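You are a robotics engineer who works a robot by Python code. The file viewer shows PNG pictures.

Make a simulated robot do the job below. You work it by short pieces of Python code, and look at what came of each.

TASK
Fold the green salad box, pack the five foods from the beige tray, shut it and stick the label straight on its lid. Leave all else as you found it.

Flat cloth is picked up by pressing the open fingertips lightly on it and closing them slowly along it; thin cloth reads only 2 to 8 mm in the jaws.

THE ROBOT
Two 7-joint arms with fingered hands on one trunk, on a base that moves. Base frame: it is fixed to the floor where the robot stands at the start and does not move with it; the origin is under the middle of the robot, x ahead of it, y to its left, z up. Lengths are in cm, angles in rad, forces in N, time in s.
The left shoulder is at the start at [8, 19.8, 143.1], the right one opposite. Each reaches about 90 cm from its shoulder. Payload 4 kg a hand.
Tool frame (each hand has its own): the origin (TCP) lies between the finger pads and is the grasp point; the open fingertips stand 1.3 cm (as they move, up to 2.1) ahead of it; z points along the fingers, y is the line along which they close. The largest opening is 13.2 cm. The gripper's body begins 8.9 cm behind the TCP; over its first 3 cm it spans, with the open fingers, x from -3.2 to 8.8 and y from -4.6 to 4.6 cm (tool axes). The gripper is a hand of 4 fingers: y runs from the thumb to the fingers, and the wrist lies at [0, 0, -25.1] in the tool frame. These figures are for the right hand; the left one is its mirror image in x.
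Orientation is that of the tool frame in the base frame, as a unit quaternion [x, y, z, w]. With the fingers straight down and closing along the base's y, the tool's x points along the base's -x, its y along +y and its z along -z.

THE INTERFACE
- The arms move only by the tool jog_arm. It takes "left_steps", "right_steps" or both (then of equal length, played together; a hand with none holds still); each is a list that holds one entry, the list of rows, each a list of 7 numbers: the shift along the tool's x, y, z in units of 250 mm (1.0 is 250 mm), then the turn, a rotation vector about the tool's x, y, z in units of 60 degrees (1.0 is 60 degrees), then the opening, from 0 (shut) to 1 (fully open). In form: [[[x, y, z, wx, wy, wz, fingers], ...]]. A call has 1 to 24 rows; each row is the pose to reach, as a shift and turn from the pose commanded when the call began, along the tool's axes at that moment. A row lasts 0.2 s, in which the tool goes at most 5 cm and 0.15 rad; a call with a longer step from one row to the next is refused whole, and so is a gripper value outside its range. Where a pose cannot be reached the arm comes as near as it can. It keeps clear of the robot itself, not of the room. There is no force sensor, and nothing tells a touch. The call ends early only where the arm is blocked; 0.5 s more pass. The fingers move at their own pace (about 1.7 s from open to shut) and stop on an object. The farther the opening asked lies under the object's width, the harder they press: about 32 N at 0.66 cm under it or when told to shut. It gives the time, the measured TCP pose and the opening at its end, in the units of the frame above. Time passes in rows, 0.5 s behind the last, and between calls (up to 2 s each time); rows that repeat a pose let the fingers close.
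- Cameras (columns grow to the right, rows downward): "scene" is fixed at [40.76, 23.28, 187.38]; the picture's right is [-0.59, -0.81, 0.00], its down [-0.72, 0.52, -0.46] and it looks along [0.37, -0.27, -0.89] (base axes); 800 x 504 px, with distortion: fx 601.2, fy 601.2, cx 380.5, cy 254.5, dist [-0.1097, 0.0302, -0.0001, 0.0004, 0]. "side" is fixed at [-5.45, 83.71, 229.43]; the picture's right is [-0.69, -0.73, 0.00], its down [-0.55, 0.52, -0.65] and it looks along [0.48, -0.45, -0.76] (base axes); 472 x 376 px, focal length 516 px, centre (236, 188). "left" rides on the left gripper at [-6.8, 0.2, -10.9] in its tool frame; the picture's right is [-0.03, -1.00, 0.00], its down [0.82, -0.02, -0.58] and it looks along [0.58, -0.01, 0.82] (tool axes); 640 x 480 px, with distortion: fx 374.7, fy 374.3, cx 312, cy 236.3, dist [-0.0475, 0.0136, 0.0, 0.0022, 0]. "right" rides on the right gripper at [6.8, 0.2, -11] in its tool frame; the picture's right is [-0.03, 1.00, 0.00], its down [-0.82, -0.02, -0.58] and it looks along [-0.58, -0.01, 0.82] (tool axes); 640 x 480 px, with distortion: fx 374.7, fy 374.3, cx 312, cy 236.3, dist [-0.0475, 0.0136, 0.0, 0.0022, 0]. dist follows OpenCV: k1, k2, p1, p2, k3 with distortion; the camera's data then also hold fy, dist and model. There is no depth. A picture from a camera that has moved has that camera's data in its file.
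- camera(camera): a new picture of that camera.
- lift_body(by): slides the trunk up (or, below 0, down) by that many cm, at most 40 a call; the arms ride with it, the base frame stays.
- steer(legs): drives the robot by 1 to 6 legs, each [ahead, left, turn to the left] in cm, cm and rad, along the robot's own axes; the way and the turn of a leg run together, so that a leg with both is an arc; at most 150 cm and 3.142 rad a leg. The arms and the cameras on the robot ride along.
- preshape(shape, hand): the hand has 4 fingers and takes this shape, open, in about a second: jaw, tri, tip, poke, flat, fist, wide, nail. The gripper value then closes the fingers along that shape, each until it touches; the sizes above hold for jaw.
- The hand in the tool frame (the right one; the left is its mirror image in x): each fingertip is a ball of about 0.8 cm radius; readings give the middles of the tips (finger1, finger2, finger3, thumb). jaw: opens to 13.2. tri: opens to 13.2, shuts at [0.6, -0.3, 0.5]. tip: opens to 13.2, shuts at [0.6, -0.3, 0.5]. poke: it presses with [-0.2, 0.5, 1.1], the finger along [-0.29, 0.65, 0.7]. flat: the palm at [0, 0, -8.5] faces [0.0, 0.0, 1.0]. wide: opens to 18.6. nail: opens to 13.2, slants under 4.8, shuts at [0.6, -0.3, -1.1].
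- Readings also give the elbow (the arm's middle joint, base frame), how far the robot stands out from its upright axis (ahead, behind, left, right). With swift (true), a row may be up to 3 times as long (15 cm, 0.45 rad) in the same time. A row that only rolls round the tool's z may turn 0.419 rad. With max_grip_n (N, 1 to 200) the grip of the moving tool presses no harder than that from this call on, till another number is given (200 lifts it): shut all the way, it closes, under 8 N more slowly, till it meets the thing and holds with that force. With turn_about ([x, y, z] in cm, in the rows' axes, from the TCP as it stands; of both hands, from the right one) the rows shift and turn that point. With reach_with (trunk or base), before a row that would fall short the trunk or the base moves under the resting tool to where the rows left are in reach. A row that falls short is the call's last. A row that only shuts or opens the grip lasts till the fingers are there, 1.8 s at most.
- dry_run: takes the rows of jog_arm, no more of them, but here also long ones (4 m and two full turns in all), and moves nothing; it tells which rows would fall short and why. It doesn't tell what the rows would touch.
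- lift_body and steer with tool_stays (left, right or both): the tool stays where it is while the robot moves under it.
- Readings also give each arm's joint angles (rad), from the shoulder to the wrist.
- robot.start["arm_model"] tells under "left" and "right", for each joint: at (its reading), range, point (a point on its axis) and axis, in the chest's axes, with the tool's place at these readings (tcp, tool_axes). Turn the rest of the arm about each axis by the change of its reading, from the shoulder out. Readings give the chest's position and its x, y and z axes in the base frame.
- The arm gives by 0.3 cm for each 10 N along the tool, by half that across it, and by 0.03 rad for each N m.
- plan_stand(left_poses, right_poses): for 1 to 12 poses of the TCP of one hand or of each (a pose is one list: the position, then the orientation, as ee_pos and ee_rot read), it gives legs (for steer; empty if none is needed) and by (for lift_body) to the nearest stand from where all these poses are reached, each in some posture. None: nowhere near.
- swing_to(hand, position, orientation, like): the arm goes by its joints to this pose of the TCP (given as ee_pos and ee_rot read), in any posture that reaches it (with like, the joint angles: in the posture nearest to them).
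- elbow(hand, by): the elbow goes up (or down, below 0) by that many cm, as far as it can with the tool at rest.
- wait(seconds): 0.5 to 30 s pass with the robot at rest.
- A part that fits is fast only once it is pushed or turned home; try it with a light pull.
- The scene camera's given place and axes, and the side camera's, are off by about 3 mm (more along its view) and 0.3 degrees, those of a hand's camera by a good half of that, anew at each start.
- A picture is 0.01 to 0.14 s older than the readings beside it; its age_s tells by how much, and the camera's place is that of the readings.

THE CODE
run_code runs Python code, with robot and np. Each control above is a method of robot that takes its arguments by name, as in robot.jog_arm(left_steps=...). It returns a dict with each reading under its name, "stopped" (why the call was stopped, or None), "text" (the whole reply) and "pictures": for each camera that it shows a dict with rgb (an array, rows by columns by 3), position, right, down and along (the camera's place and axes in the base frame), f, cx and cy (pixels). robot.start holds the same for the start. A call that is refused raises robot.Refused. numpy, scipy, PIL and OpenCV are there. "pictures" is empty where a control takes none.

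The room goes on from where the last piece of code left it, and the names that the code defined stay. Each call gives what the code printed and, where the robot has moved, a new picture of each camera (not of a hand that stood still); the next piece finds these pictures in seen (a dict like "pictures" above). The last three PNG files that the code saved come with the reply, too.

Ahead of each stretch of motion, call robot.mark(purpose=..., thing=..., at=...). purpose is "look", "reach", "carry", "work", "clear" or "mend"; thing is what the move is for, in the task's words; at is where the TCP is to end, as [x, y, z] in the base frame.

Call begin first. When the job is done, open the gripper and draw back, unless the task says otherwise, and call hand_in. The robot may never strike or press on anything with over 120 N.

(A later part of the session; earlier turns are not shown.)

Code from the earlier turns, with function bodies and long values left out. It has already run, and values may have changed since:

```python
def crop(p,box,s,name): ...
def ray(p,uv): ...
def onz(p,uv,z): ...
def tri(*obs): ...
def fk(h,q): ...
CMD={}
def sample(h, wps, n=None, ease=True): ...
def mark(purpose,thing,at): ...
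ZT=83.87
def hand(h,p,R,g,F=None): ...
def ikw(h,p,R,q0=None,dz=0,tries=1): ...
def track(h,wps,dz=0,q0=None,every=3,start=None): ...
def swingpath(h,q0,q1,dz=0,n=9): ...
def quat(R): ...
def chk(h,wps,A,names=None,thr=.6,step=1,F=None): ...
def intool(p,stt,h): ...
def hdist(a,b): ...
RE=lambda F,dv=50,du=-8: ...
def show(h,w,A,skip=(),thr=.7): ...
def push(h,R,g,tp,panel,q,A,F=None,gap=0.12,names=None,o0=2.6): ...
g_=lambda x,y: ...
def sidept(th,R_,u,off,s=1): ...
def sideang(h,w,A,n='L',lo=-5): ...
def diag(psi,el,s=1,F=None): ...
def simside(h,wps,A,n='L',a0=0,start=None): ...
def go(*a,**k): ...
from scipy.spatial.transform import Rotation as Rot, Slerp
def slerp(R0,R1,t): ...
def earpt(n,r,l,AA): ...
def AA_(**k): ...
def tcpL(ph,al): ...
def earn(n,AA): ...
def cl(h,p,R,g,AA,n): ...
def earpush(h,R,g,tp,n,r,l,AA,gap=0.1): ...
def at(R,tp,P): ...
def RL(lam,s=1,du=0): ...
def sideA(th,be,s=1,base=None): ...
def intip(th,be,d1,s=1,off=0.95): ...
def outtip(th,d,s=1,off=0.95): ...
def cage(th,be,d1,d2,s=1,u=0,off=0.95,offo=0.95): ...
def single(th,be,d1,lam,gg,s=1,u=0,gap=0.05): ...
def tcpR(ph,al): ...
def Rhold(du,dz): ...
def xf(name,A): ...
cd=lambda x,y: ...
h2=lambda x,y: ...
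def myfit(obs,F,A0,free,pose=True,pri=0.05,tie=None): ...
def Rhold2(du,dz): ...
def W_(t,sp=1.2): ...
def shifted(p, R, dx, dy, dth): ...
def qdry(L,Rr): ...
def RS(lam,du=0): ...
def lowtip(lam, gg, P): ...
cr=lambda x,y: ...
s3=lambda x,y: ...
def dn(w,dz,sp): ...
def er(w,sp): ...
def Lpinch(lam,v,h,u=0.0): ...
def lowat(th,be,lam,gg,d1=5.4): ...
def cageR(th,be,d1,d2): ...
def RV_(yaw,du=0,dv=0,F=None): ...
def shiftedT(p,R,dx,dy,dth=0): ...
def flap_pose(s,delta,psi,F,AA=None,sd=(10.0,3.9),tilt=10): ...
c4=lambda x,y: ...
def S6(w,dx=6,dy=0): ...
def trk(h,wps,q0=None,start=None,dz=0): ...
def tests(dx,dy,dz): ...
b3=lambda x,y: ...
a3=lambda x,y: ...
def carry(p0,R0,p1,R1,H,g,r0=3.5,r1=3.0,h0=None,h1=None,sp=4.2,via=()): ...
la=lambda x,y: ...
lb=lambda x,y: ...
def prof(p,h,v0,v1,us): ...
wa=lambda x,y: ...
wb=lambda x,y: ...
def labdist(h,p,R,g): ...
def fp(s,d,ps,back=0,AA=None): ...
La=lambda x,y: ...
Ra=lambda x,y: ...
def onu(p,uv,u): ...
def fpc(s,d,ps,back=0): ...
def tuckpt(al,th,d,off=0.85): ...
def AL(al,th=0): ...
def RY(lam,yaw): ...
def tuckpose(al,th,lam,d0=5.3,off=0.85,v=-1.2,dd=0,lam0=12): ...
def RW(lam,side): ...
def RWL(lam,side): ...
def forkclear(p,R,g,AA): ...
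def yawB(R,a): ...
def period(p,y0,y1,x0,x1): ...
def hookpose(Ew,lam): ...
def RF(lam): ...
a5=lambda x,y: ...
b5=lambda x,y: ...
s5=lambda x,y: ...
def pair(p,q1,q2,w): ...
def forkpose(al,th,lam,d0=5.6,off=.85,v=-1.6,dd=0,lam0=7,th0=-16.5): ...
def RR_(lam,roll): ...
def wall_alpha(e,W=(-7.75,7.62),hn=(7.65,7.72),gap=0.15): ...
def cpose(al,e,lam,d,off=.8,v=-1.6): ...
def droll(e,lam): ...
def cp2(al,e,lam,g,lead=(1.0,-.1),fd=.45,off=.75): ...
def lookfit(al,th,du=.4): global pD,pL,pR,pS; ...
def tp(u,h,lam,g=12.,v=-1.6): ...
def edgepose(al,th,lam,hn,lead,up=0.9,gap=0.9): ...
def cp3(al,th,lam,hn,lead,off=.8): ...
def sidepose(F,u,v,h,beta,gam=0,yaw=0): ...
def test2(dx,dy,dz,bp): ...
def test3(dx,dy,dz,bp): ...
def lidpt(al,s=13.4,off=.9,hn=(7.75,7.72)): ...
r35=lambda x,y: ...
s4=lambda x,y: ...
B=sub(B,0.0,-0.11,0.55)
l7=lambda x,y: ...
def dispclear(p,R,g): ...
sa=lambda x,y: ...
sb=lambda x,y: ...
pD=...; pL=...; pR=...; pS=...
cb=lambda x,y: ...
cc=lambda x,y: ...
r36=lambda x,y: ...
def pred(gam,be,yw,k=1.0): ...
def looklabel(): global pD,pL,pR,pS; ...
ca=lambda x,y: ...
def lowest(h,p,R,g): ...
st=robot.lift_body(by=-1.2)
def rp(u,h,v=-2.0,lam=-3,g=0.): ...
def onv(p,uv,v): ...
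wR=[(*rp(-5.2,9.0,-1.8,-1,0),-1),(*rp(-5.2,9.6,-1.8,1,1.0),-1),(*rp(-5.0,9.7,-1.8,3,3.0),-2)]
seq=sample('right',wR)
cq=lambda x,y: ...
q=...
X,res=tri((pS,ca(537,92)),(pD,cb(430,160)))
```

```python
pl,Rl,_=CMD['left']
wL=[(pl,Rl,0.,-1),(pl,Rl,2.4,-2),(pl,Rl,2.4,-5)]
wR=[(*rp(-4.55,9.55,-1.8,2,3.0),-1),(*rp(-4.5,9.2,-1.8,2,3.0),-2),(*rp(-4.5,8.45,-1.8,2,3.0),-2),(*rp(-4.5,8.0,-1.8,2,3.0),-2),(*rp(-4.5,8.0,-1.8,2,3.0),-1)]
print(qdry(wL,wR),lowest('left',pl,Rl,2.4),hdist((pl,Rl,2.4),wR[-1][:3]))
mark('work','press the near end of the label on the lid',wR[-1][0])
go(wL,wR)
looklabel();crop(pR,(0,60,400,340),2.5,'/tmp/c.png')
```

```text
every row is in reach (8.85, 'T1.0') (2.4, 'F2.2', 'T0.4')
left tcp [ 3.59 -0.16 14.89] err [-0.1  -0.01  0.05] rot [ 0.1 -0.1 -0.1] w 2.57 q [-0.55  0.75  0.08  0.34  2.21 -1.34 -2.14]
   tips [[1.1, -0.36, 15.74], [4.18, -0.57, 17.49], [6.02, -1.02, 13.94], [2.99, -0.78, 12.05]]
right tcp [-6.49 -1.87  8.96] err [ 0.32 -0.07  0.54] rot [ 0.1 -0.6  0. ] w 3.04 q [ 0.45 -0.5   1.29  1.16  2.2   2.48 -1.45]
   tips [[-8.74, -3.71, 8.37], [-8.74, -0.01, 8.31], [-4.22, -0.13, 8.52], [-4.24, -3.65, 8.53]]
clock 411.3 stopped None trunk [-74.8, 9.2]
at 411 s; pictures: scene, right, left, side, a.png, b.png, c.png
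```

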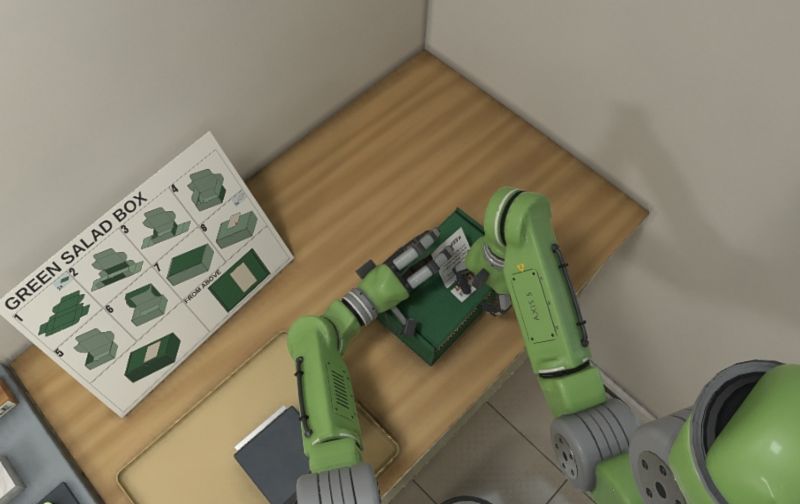

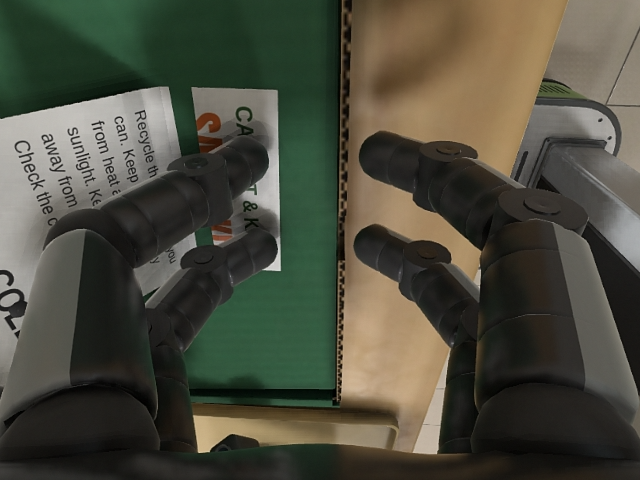

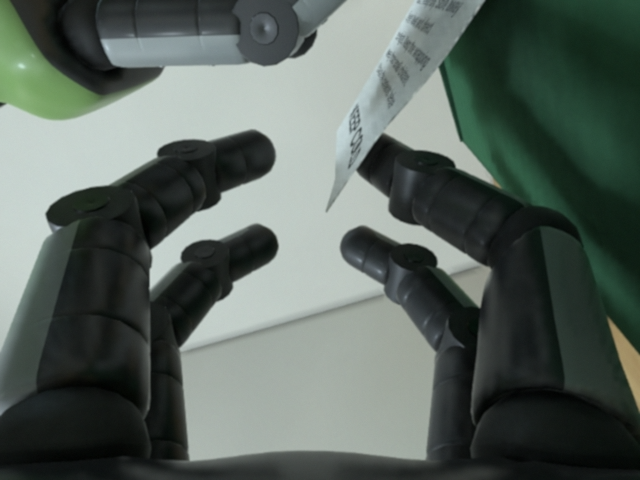

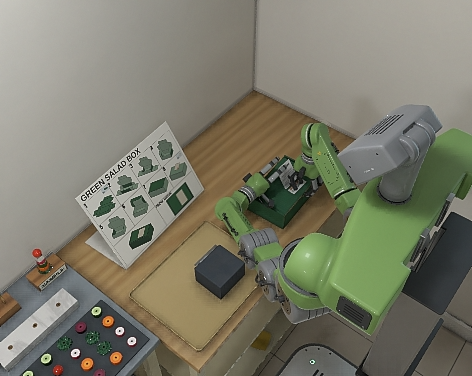

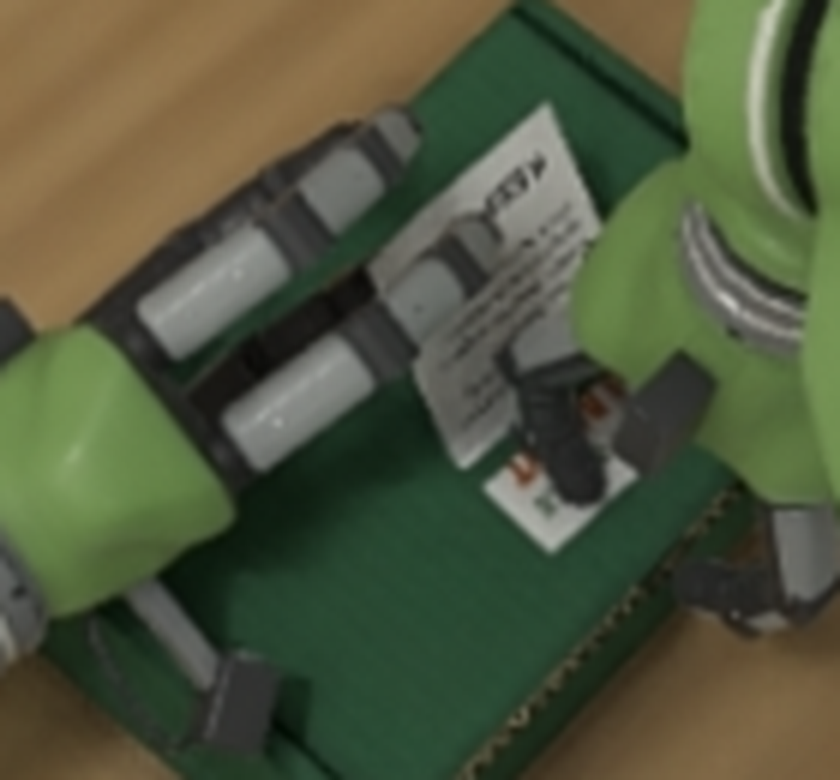

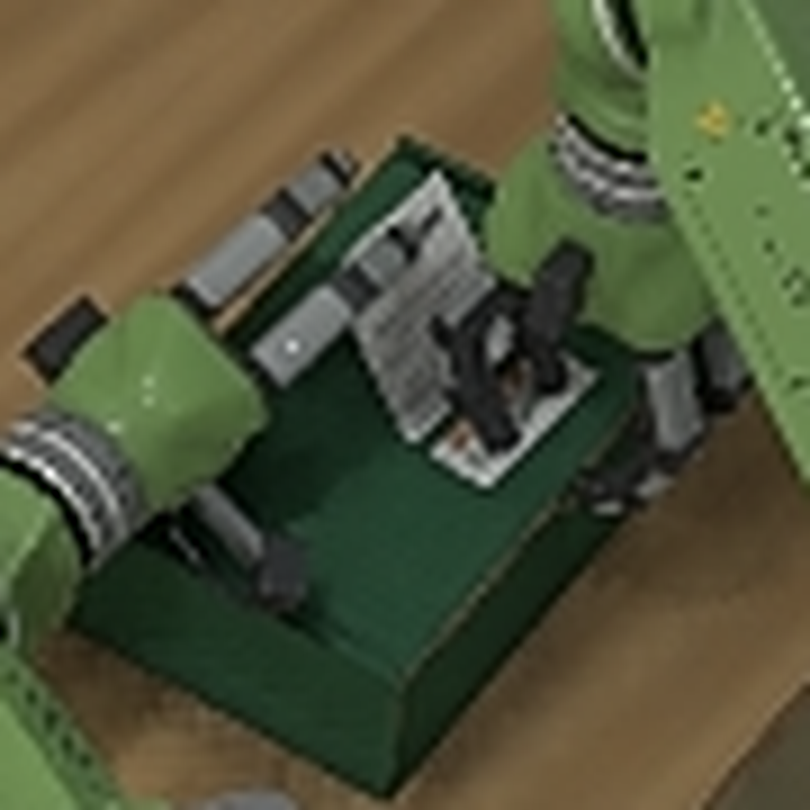

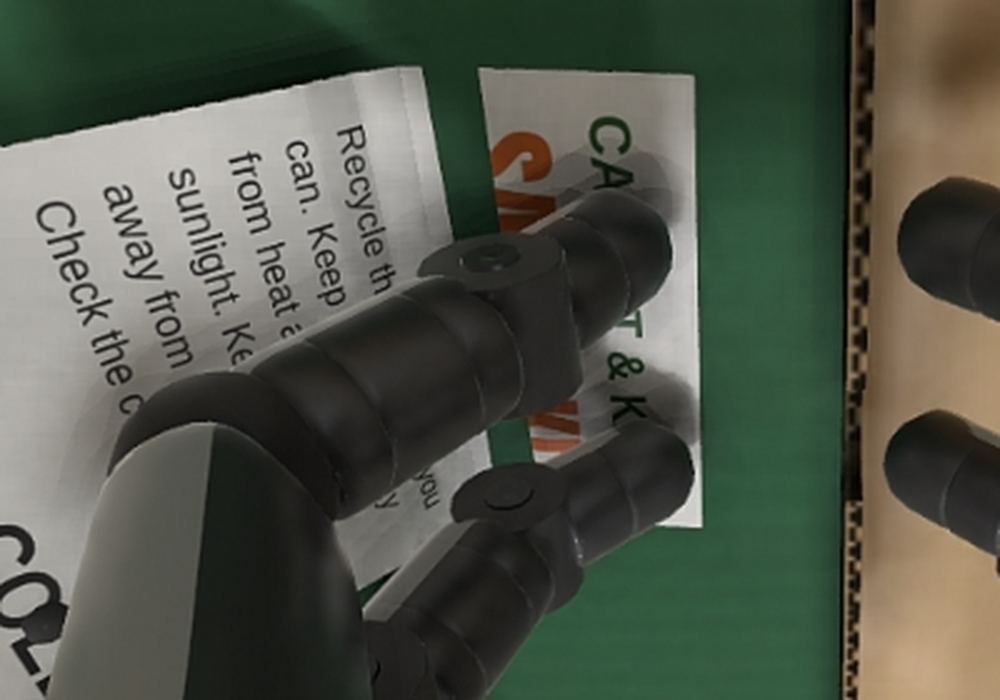

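```python
for q in [(695,75),(702,527),(479,68),(420,66)]: print(B.inv(onz(pR,cq(*q),ZT+7.6)).round(2))
print([B.inv(onz(pR,cq(*q),ZT+7.5)).round(2) for q in [(875,10),(867,350),(858,690)]])
X,res=tri((pS,ca(551,555)),(pD,cb(486,491)),(pR,cq(702,527)));print(B.inv(X).round(2),res)
X,res=tri((pS,ca(548,100)),(pD,cb(438,172)));print(B.inv(X).round(2),res)
pl,Rl,_=CMD['left']
w1=(*sidepose(B,4.9,-.3,15.6,-1,27,2),2.4,-3)
w2=(*sidepose(B,5.5,4,19,10,20,4),4.0,-2)
w3=(*sidepose(B,2,16,25,35,10,0),8.0)
for w in sample('left',[w1,w2,w3]):
    e,q=ikw('left',w[0],w[1]);
    X,r,l=hand('left',*w);d=np.hypot(X[:,0]+1.4,X[:,2]-7.6)-r;m=np.where((X[:,1]<2.0+r)&(np.arctan2(X[:,2]-7.6,X[:,0]+1.4)<np.radians(55)))[0]
    print(B.inv(w[0]).round(1),round(e,2),q.round(2),hdist(w,CMD['right']),d[m].min().round(2) if len(m) else None)
print(qdry([w1,w2,w3],None))
```

```text
[-5.46 -5.75  7.6 ]
[-4.98  1.81  7.6 ]
[-2.67 -5.91  7.6 ]
[-1.9  -5.95  7.6 ]
[array([-7.73, -6.46,  7.5 ]), array([-7.75, -1.65,  7.5 ]), array([-7.77,  6.16,  7.5 ])]
[-5.    1.96  7.38] [array([-0.3,  0.2]), array([-0. , -0.2]), array([ 1.2, -0.6])]
[ 3.2  -6.79 12.75] [array([0.1, 0. ]), array([-0., -0.])]
[ 4.6 -0.  15.4] 0.0 [-0.55  0.69  0.15  0.37  2.18 -1.28 -2.12] (3.3, 'F2.2', 'T0.4') 6.17
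[ 5.5  0.1 15.9] 0.0 [-0.55  0.62  0.22  0.42  2.13 -1.21 -2.09] (4.1, 'F2.0', 'palm') 7.14
[ 6.5  0.3 16.4] 0.0 [-0.55  0.57  0.28  0.46  2.08 -1.15 -2.06] (5.0, 'F1.8', 'palm') 8.17
[ 6.8  2.3 18. ] 0.0 [-0.52  0.33  0.54  0.62  1.84 -1.07 -1.75] (5.8, 'F2.0', 'palm') 9.54
[ 7.1  4.5 19.6] 0.0 [-0.5   0.18  0.72  0.72  1.62 -1.06 -1.46] (6.9, 'F2.2', 'palm') None
[ 6.3  7.4 21.1] 0.0 [-0.47  0.08  0.78  0.92  1.44 -1.2  -1.13] (7.6, 'F3.0', 'palm') None
[ 5.4 10.4 22.6] 0.0 [-0.44  0.02  0.84  1.06  1.35 -1.39 -0.87] (9.2, 'F3.0', 'palm') None
[ 4.6 13.4 24.1] 0.0 [-0.41 -0.04  0.96  1.1   1.33 -1.59 -0.66] (10.4, 'F3.0', 'wrist') None
[ 3.7 16.4 25.6] 0.0 [-0.38 -0.08  1.08  1.11  1.35 -1.8  -0.47] (11.3, 'F3.0', 'wrist') None
every row is in reach
at 411 s; pictures: scene, side
```

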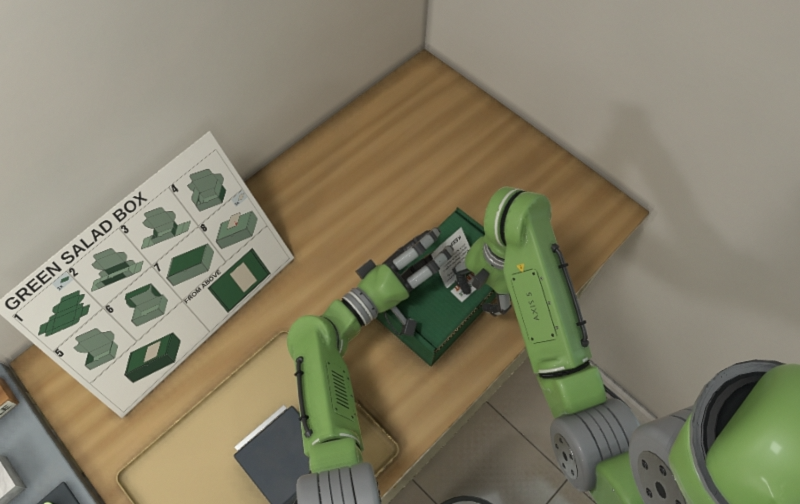

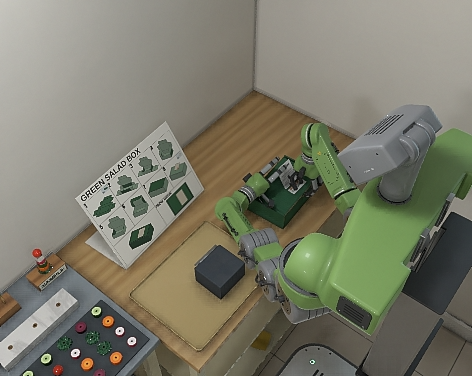

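```python
def twist(deg,c):
    p,R,g=CMD['right'];Q=Rot.from_euler('z',deg,degrees=True).as_matrix();c=B(c)
    return c+Q@(p-c),Q@R,g
w=twist(5,[-4.5,-1.8,8.0])
pl,Rl,gl=CMD['left']
wL=[(pl+B.d([0,.45,0]),Rl,gl,-3)]
print(qdry(wL,[(*w,-3)]))
mark('mend','turn the label straight on the lid',w[0])
go(wL,[(*w,-3)])
looklabel();crop(pR,(0,60,400,340),2.5,'/tmp/c.png')
```

```text
every row is in reach
left tcp [ 3.67  0.47 14.9 ] err [-0.02  0.16  0.06] rot [ 0.1 -0.1 -0.1] w 2.23 q [-0.55  0.7   0.12  0.36  2.2  -1.34 -2.12]
   tips [[1.11, 0.23, 15.91], [4.26, 0.06, 17.5], [6.1, -0.4, 13.95], [2.91, -0.17, 12.39]]
right tcp [-6.57 -2.09  8.94] err [ 0.23 -0.09  0.52] rot [-0.1 -0.7 -0.2] w 2.94 q [ 0.45 -0.5   1.31  1.14  2.21  2.46 -1.54]
   tips [[-8.65, -4.11, 8.36], [-8.96, -0.43, 8.28], [-4.43, -0.1, 8.58], [-3.98, -3.66, 8.51]]
clock 412.6 stopped None trunk [-74.8, 9.2]
at 413 s; pictures: scene, right, left, side, a.png, b.png, c.png
```

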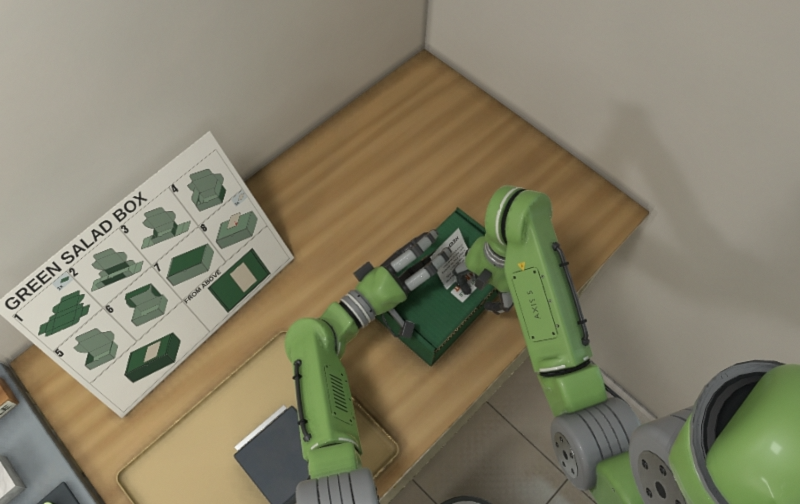

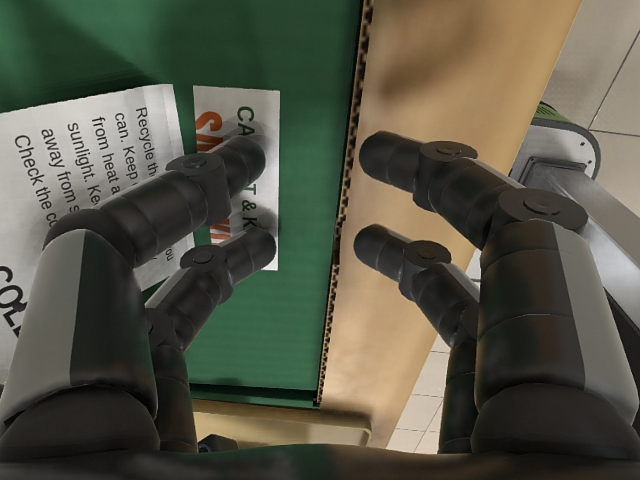

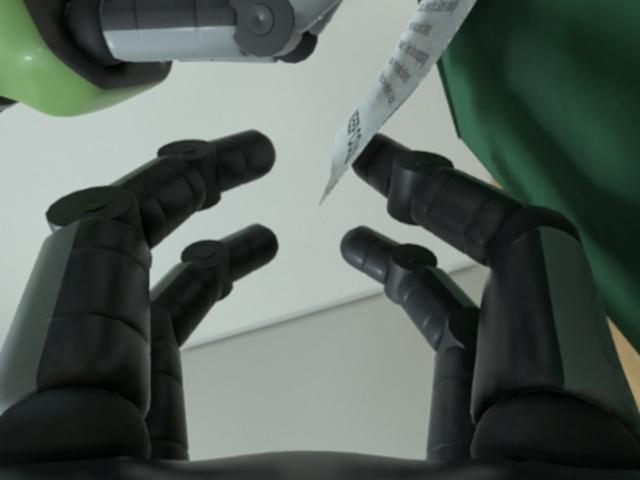

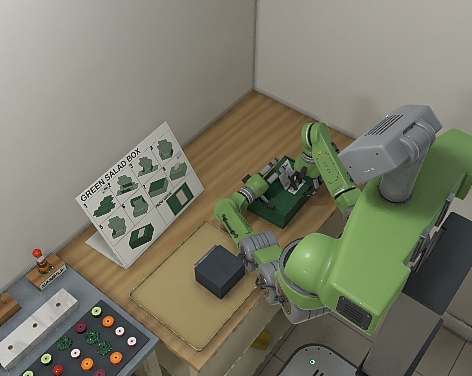

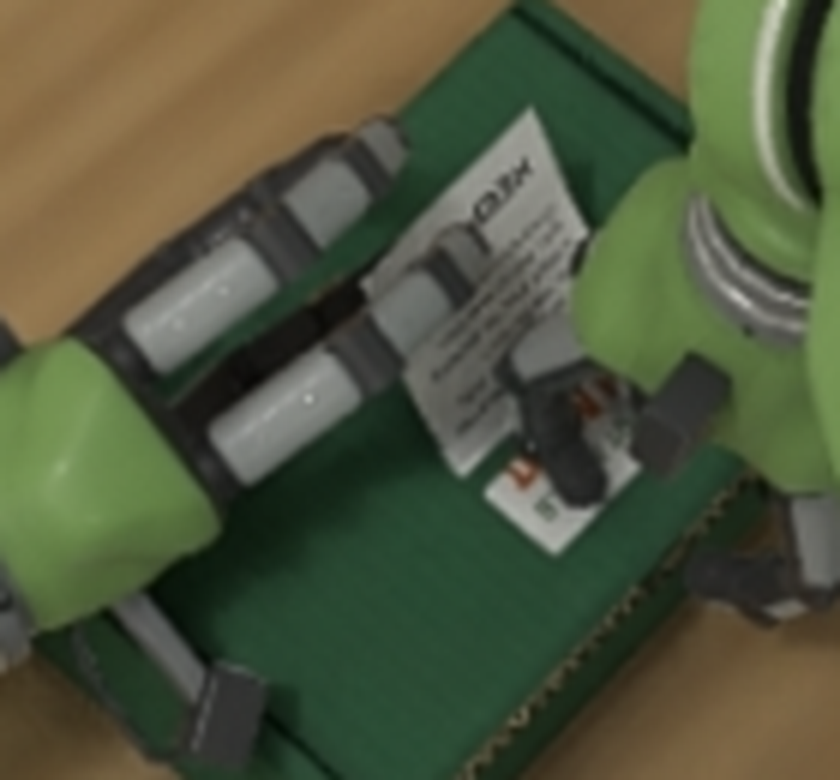

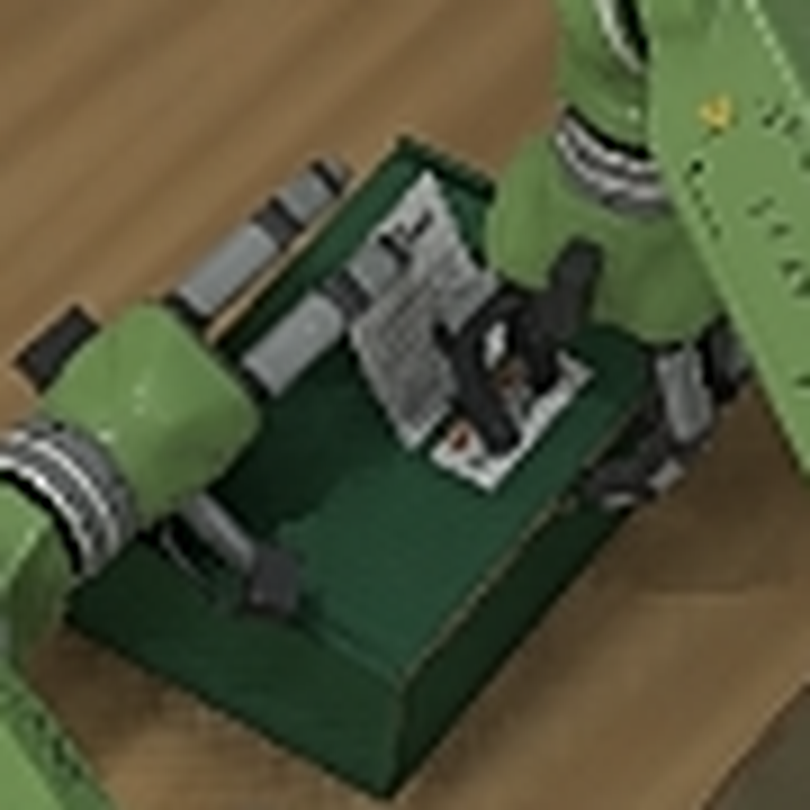

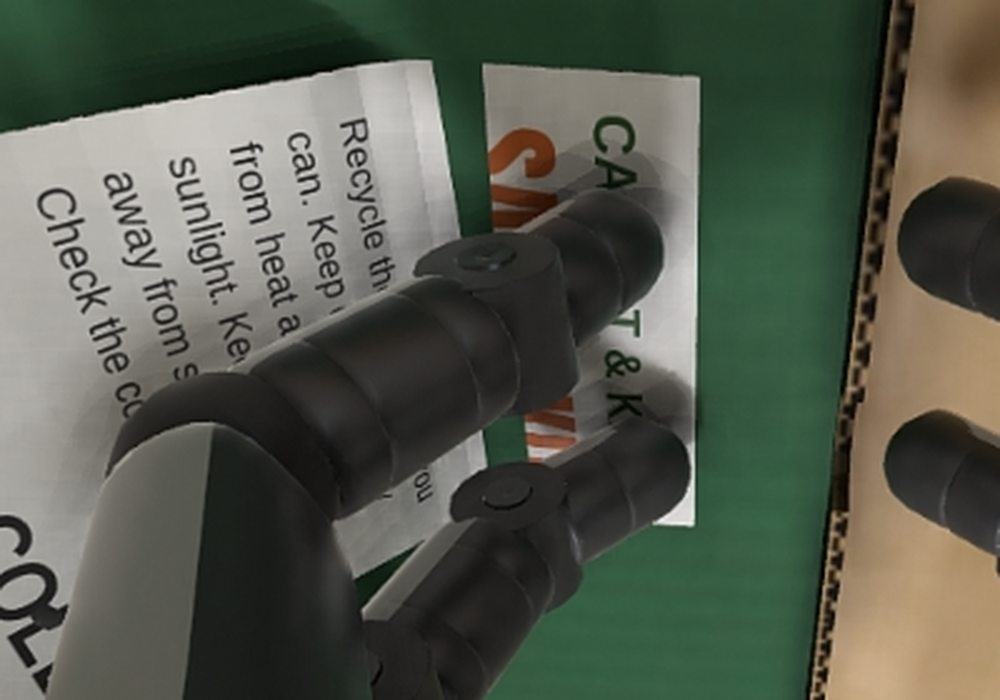

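```python
def ang(P): P=np.array(P);d=P[-1]-P[0];return np.degrees(np.arctan2(d[1],d[0])).round(2)
E=[B.inv(onz(pR,cq(*q),ZT+7.6)).round(2) for q in [(700,76),(694,526)]];print(E,ang(E))
S_=[B.inv(onz(pR,cq(*q),ZT+7.6)).round(2) for q in [(700,76),(483,64)]];print(S_,ang(S_))
Fe=[B.inv(onz(pR,cq(*q),ZT+7.5)).round(2) for q in [(915,10),(872,350),(830,690)]];print(Fe,ang(Fe))
X,res=tri((pS,ca(556,558)),(pD,cb(489,494)),(pR,cq(694,526)));print(B.inv(X).round(2),res)
X,res=tri((pS,ca(532,106)),(pD,cb(429,171)));print(B.inv(X).round(2),res)
```

```text
[array([-5.18, -5.69,  7.6 ]), array([-5.17,  1.91,  7.6 ])] 89.92
[array([-5.18, -5.69,  7.6 ]), array([-2.36, -5.66,  7.6 ])] 0.61
[array([-7.81, -6.65,  7.5 ]), array([-7.85, -1.8 ,  7.5 ]), array([-7.93,  6.09,  7.5 ])] 90.54
[-5.19  2.    7.43] [array([-0.5,  0.4]), array([ 0.1, -0.3]), array([ 1. , -0.8])]
[ 3.15 -5.9  13.59] [array([0.2, 0. ]), array([-0.1, -0. ])]
at 413 s; pictures: none, as the robot has not moved
```

```python
w1=(*sidepose(B,4.9,.1,15.5,-1,27,2),2.4,-4)
w2=(*sidepose(B,5.5,4,19,10,20,4),4.0,-2)
w3=(*sidepose(B,2,16,25,35,10,0),10.0)
p,R,g=CMD['right']
wR=[(p+B.d([-.45,-.1,.15]),R,g,-2)]
print(qdry([w1,w2,w3],wR))
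mark('clear','let the far end of the label go and draw the left hand back',w3[0])
go([w1,w2,w3],wR,stretch=False)
looklabel();crop(pR,(0,60,400,340),2.5,'/tmp/c.png')
```

```text
every row is in reach
left tcp [ 3.53 16.3  25.44] err [-0.19 -0.11 -0.15] rot [-0.1 -0.2 -0. ] w 9.72 q [-0.39 -0.24  1.44  0.77  1.29 -1.66 -0.64]
   tips [[0.92, 12.59, 29.51], [4.58, 12.57, 30.16], [6.17, 19.19, 20.8], [2.68, 19.17, 20.22]]
right tcp [-7.05 -2.16  8.91] err [ 0.2  -0.06  0.34] rot [ 0.  -0.3 -0. ] w 2.94 q [ 0.46 -0.5   1.28  1.17  2.2   2.47 -1.55]
   tips [[-9.13, -4.19, 8.34], [-9.45, -0.51, 8.27], [-4.97, -0.21, 8.47], [-4.63, -3.74, 8.48]]
clock 416.1 stopped None trunk [-74.8, 9.2]
at 416 s; pictures: scene, right, left, side, a.png, b.png, c.png
```

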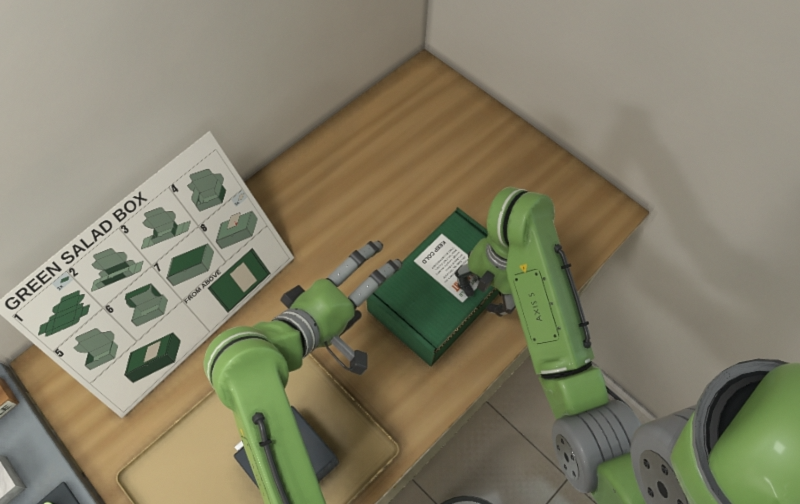

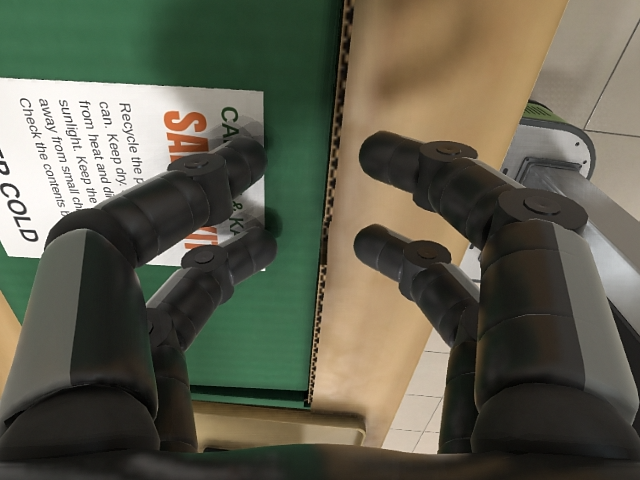

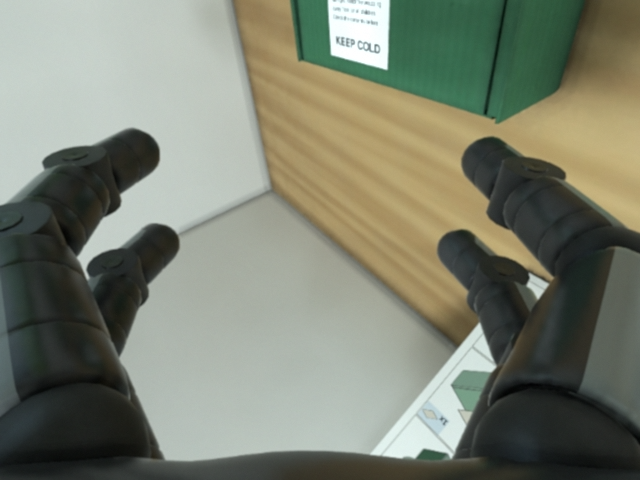

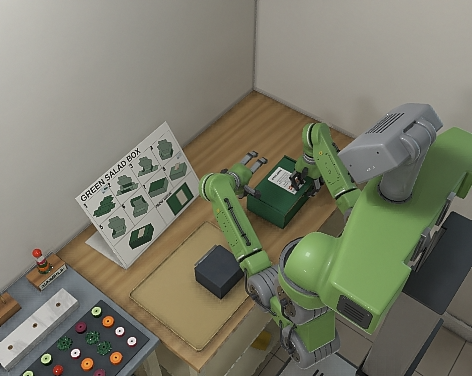

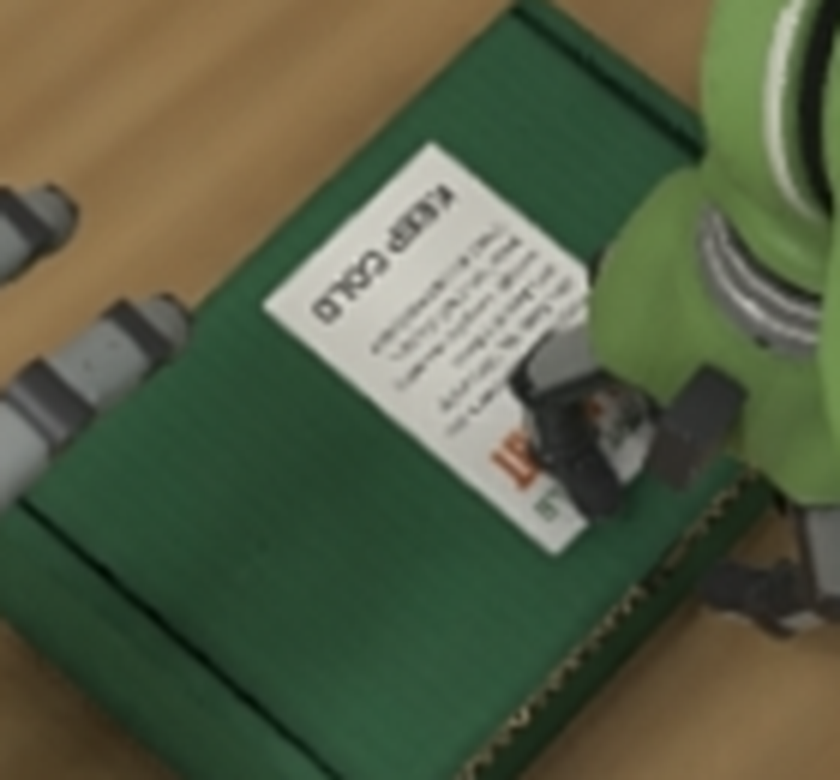

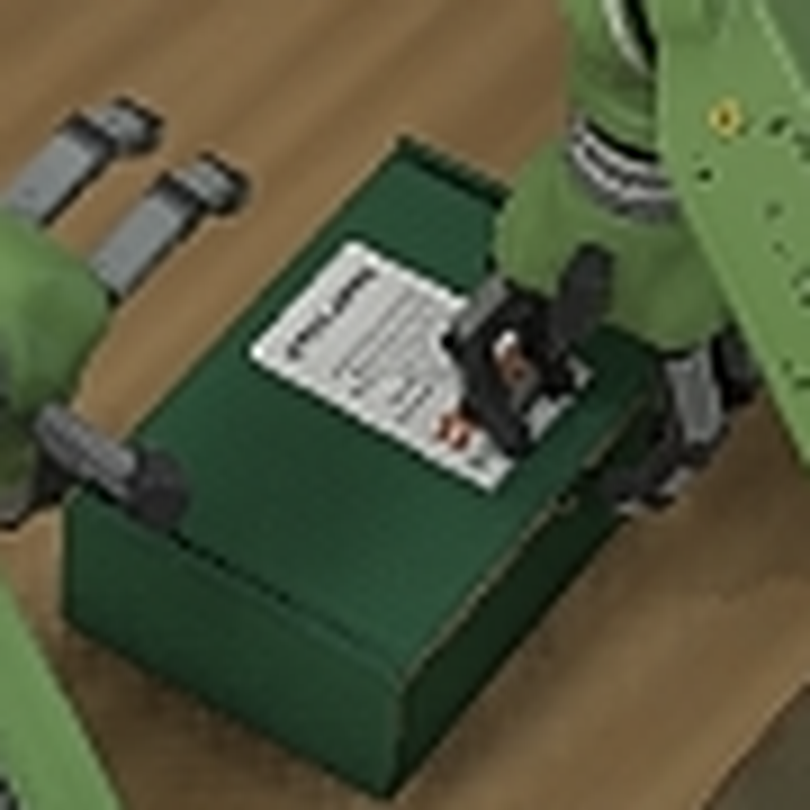

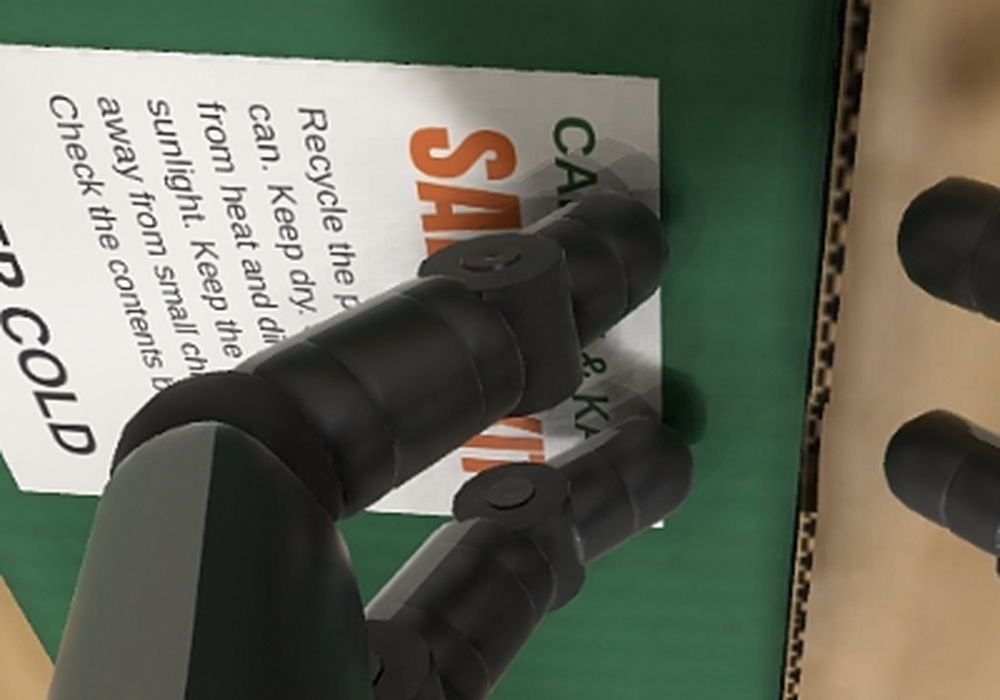

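```python
C={}
for nm,obs in dict(fR=((pS,ca(432,142)),(pD,cb(352,240))),fL=((pS,ca(262,305)),(pD,cb(248,353)),(pR,cq(20,491))),nL=((pS,ca(556,558)),(pD,cb(489,494)),(pR,cq(663,527)))).items():
    X,res=tri(*obs);C[nm]=B.inv(X);print(nm,C[nm].round(2),res)
E=[B.inv(onz(pR,cq(*q),ZT+7.6)).round(2) for q in [(659,78),(663,527)]];print(E,ang(E))
S_=[B.inv(onz(pR,cq(*q),ZT+z)).round(2) for q,z in [((659,78),7.6),((0,43),7.78)]];print(S_,ang(S_))
print('left edge',ang([C['nL'],C['fL']]),'far',ang([C['fR'],C['fL']]))
Fe=[B.inv(onz(pR,cq(*q),ZT+7.5)).round(2) for q in [(869,10),(835,350),(802,690)]];print(Fe,ang(Fe))
G_=[B.inv(onz(pS,ca(*q),ZT+z)).round(2) for q,z in [((335,775),7.6),((22,503),7.8)]];print('lid left edge',G_,ang(G_))
G_=[B.inv(onz(pS,ca(*q),ZT+z)).round(2) for q,z in [((556,558),7.6),((262,305),7.8)]];print('label left edge',G_,ang(G_))
```

```text
fR [ 6.25 -5.83  7.73] [array([-0., -0.]), array([0., 0.])]
fL [6.23 1.85 7.89] [array([0.1, 0. ]), array([-0.1, -0.1]), array([ 1.3, -0. ])]
nL [-5.17  1.96  7.36] [array([-0.5,  0.3]), array([ 0. , -0.3]), array([ 1.2, -0.8])]
[array([-5.17, -5.78,  7.6 ]), array([-5.15,  1.8 ,  7.6 ])] 89.85
[array([-5.17, -5.78,  7.6 ]), array([ 3.47, -5.78,  7.78])] 0.0
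left edge -0.57 far 90.15
[array([-7.77, -6.75,  7.5 ]), array([-7.8 , -1.91,  7.5 ]), array([-7.89,  5.96,  7.5 ])] 90.54
lid left edge [array([-4.96, 11.18,  7.6 ]), array([ 7.01, 11.28,  7.8 ])] 0.48
label left edge [array([-5.22,  1.95,  7.6 ]), array([6.27, 1.82, 7.8 ])] -0.65
at 416 s; pictures: none, as the robot has not moved
```

```python
V=-1.85;LM=-2.2
wR=[(*rp(-4.3,9.7,V,1,3.0),-1),(*rp(-0.2,9.7,V,LM,3.0),-2),(*rp(0.1,8.02,V,LM,3.0),-2),(*rp(0.1,8.02,V,LM,3.0),-2),
    (*rp(0.5,8.3,V,LM,3.0),-1),(*rp(4.7,8.4,V,LM,3.0),-4),(*rp(4.8,8.1,V,LM,3.0),-1),(*rp(4.8,8.1,V,LM,3.0),-1)]
q=np.array(st['right_joint angles'])
for w in sample('right',wR)[::3]:
    e,q=ikw('right',w[0],w[1],q);print(B.inv(w[0]).round(1),round(e,2),q.round(2),hdist(CMD['left'],w))
d=qdry(None,wR);print(d)
if 'every row' in d:
    mark('work','smooth the label down on the lid',wR[-1][0])
    go(None,wR)
    looklabel();crop(pR,(0,0,640,420),1.6,'/tmp/c.png')
```

```text
[-6.6 -1.9 10.2] 0.0 [ 0.44 -0.47  1.32  1.12  2.14  2.54 -1.5 ] (10.8, 'F3.0', 'wrist')
[-2.3 -1.8  9.4] 0.0 [ 0.37 -0.24  1.22  0.93  2.11  2.54 -1.45] (8.7, 'F3.0', 'wrist')
[-2.2 -1.8  8.6] 0.0 [ 0.37 -0.22  1.18  0.94  2.13  2.51 -1.42] (8.5, 'F3.0', 'wrist')
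[ 0.3 -1.8  8.9] 0.0 [ 0.35 -0.11  1.12  0.88  2.14  2.5  -1.39] (8.4, 'F3.0', 'wrist')
[ 2.5 -1.9  8.7] 0.0 [ 0.33 -0.    1.04  0.84  2.17  2.46 -1.34] (8.2, 'F3.0', 'wrist')
every row is in reach
left tcp [ 3.62 16.42 25.45] err [-0.11  0.01 -0.14] rot [-0.1 -0.2 -0. ] w 9.72 q [-0.38 -0.24  1.43  0.77  1.3  -1.66 -0.64]
   tips [[1.01, 12.71, 29.52], [4.66, 12.69, 30.17], [6.26, 19.3, 20.81], [2.76, 19.28, 20.23]]
right tcp [ 2.62 -1.82  9.32] err [0.1  0.03 0.63] rot [-0.2 -0.9 -0.2] w 2.94 q [ 0.33 -0.01  1.06  0.85  2.17  2.47 -1.34]
   tips [[0.33, -3.65, 8.9], [0.34, 0.05, 8.82], [4.69, -0.13, 8.84], [4.73, -3.68, 8.79]]
clock 419.4 stopped None trunk [-74.8, 9.2]
at 419 s; pictures: scene, right, side, a.png, b.png, c.png
```

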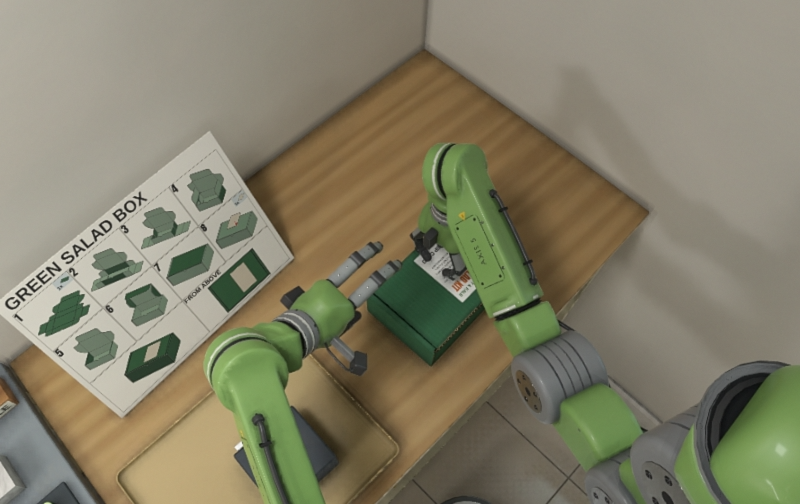

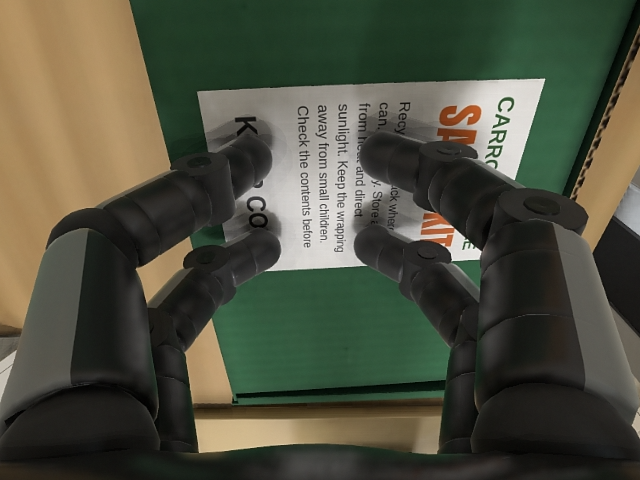

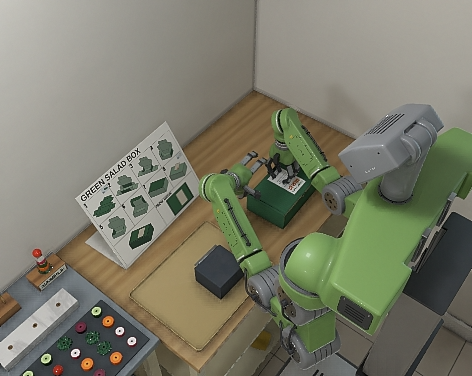

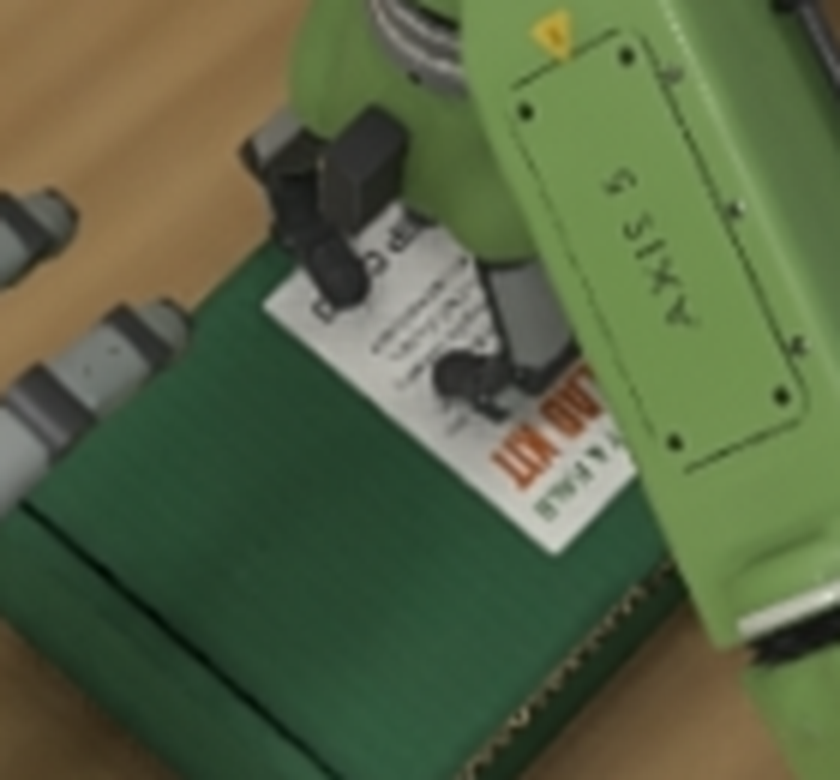

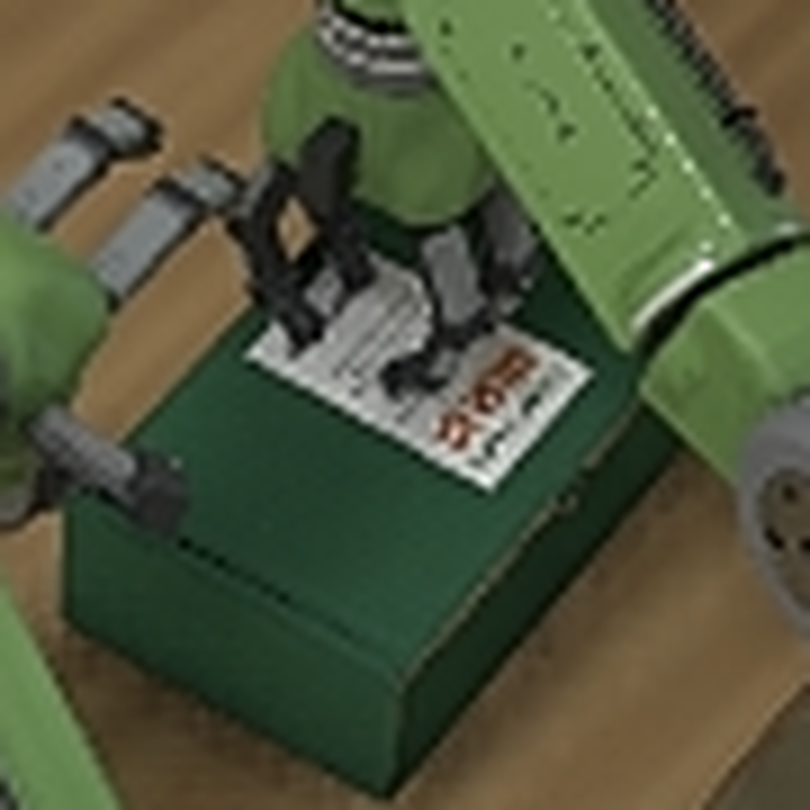

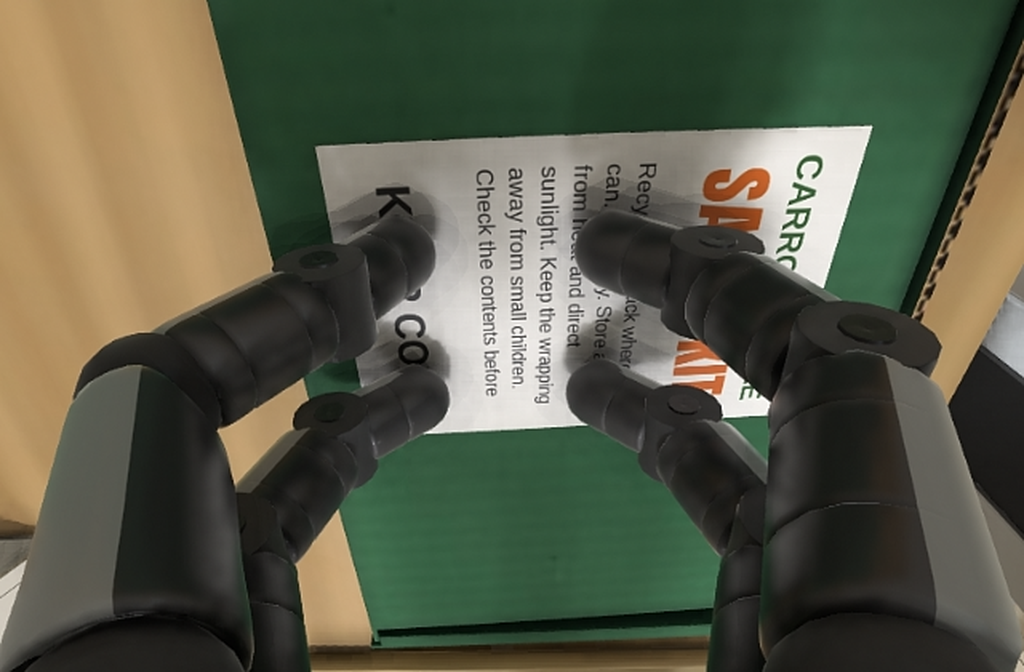

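```python
p,R,g=CMD['right']
wR=[(p+[0,0,3.0],R,3.5,-1),(B([0,-7,18]),RF(4),8.),(B([-4,-17,25]),RF(10),13.2)]
pl,Rl,_=CMD['left']
wL=[(pl+B.d([-3,3,2]),Rl,13.2)]
print(track('right',wR),track('left',wL))
d=qdry(wL,wR);print(d)
if 'every row' in d:
    mark('clear','draw the hands back from the box',wR[-1][0])
    go(wL,wR)
    looklabel();crop(pS,(340,190,540,400),5,'/tmp/a.png');crop(pR,(140,80,500,420),3,'/tmp/c.png')
```

```text
(0.0, array([ 0.75,  0.03,  1.5 ,  0.6 ,  2.14,  2.69, -1.88])) (0.0, array([-0.34, -0.41,  1.56,  0.89,  1.35, -1.76, -0.57]))
every row is in reach
left tcp [ 0.47 19.44 27.31] err [-0.25  0.04 -0.28] rot [-0.1 -0.3  0.1] w 13.07 q [-0.34 -0.39  1.45  1.03  1.37 -1.8  -0.51]
   tips [[-2.34, 14.81, 32.67], [1.22, 14.86, 33.33], [3.33, 23.37, 21.39], [-0.24, 23.26, 20.71]]
right tcp [ -4.14 -17.29  25.21] err [-0.14 -0.29  0.21] rot [ 0.2 -0.  -0. ] w 13.16 q [ 0.76  0.04  1.49  0.63  2.1   2.74 -1.93]
   tips [[-11.41, -19.15, 23.4], [-11.33, -15.38, 23.44], [3.19, -15.54, 25.99], [3.27, -19.14, 26.02]]
clock 422.2 stopped None trunk [-74.8, 9.2]
at 422 s; pictures: scene, right, left, side, b.png, a.png, c.png
```

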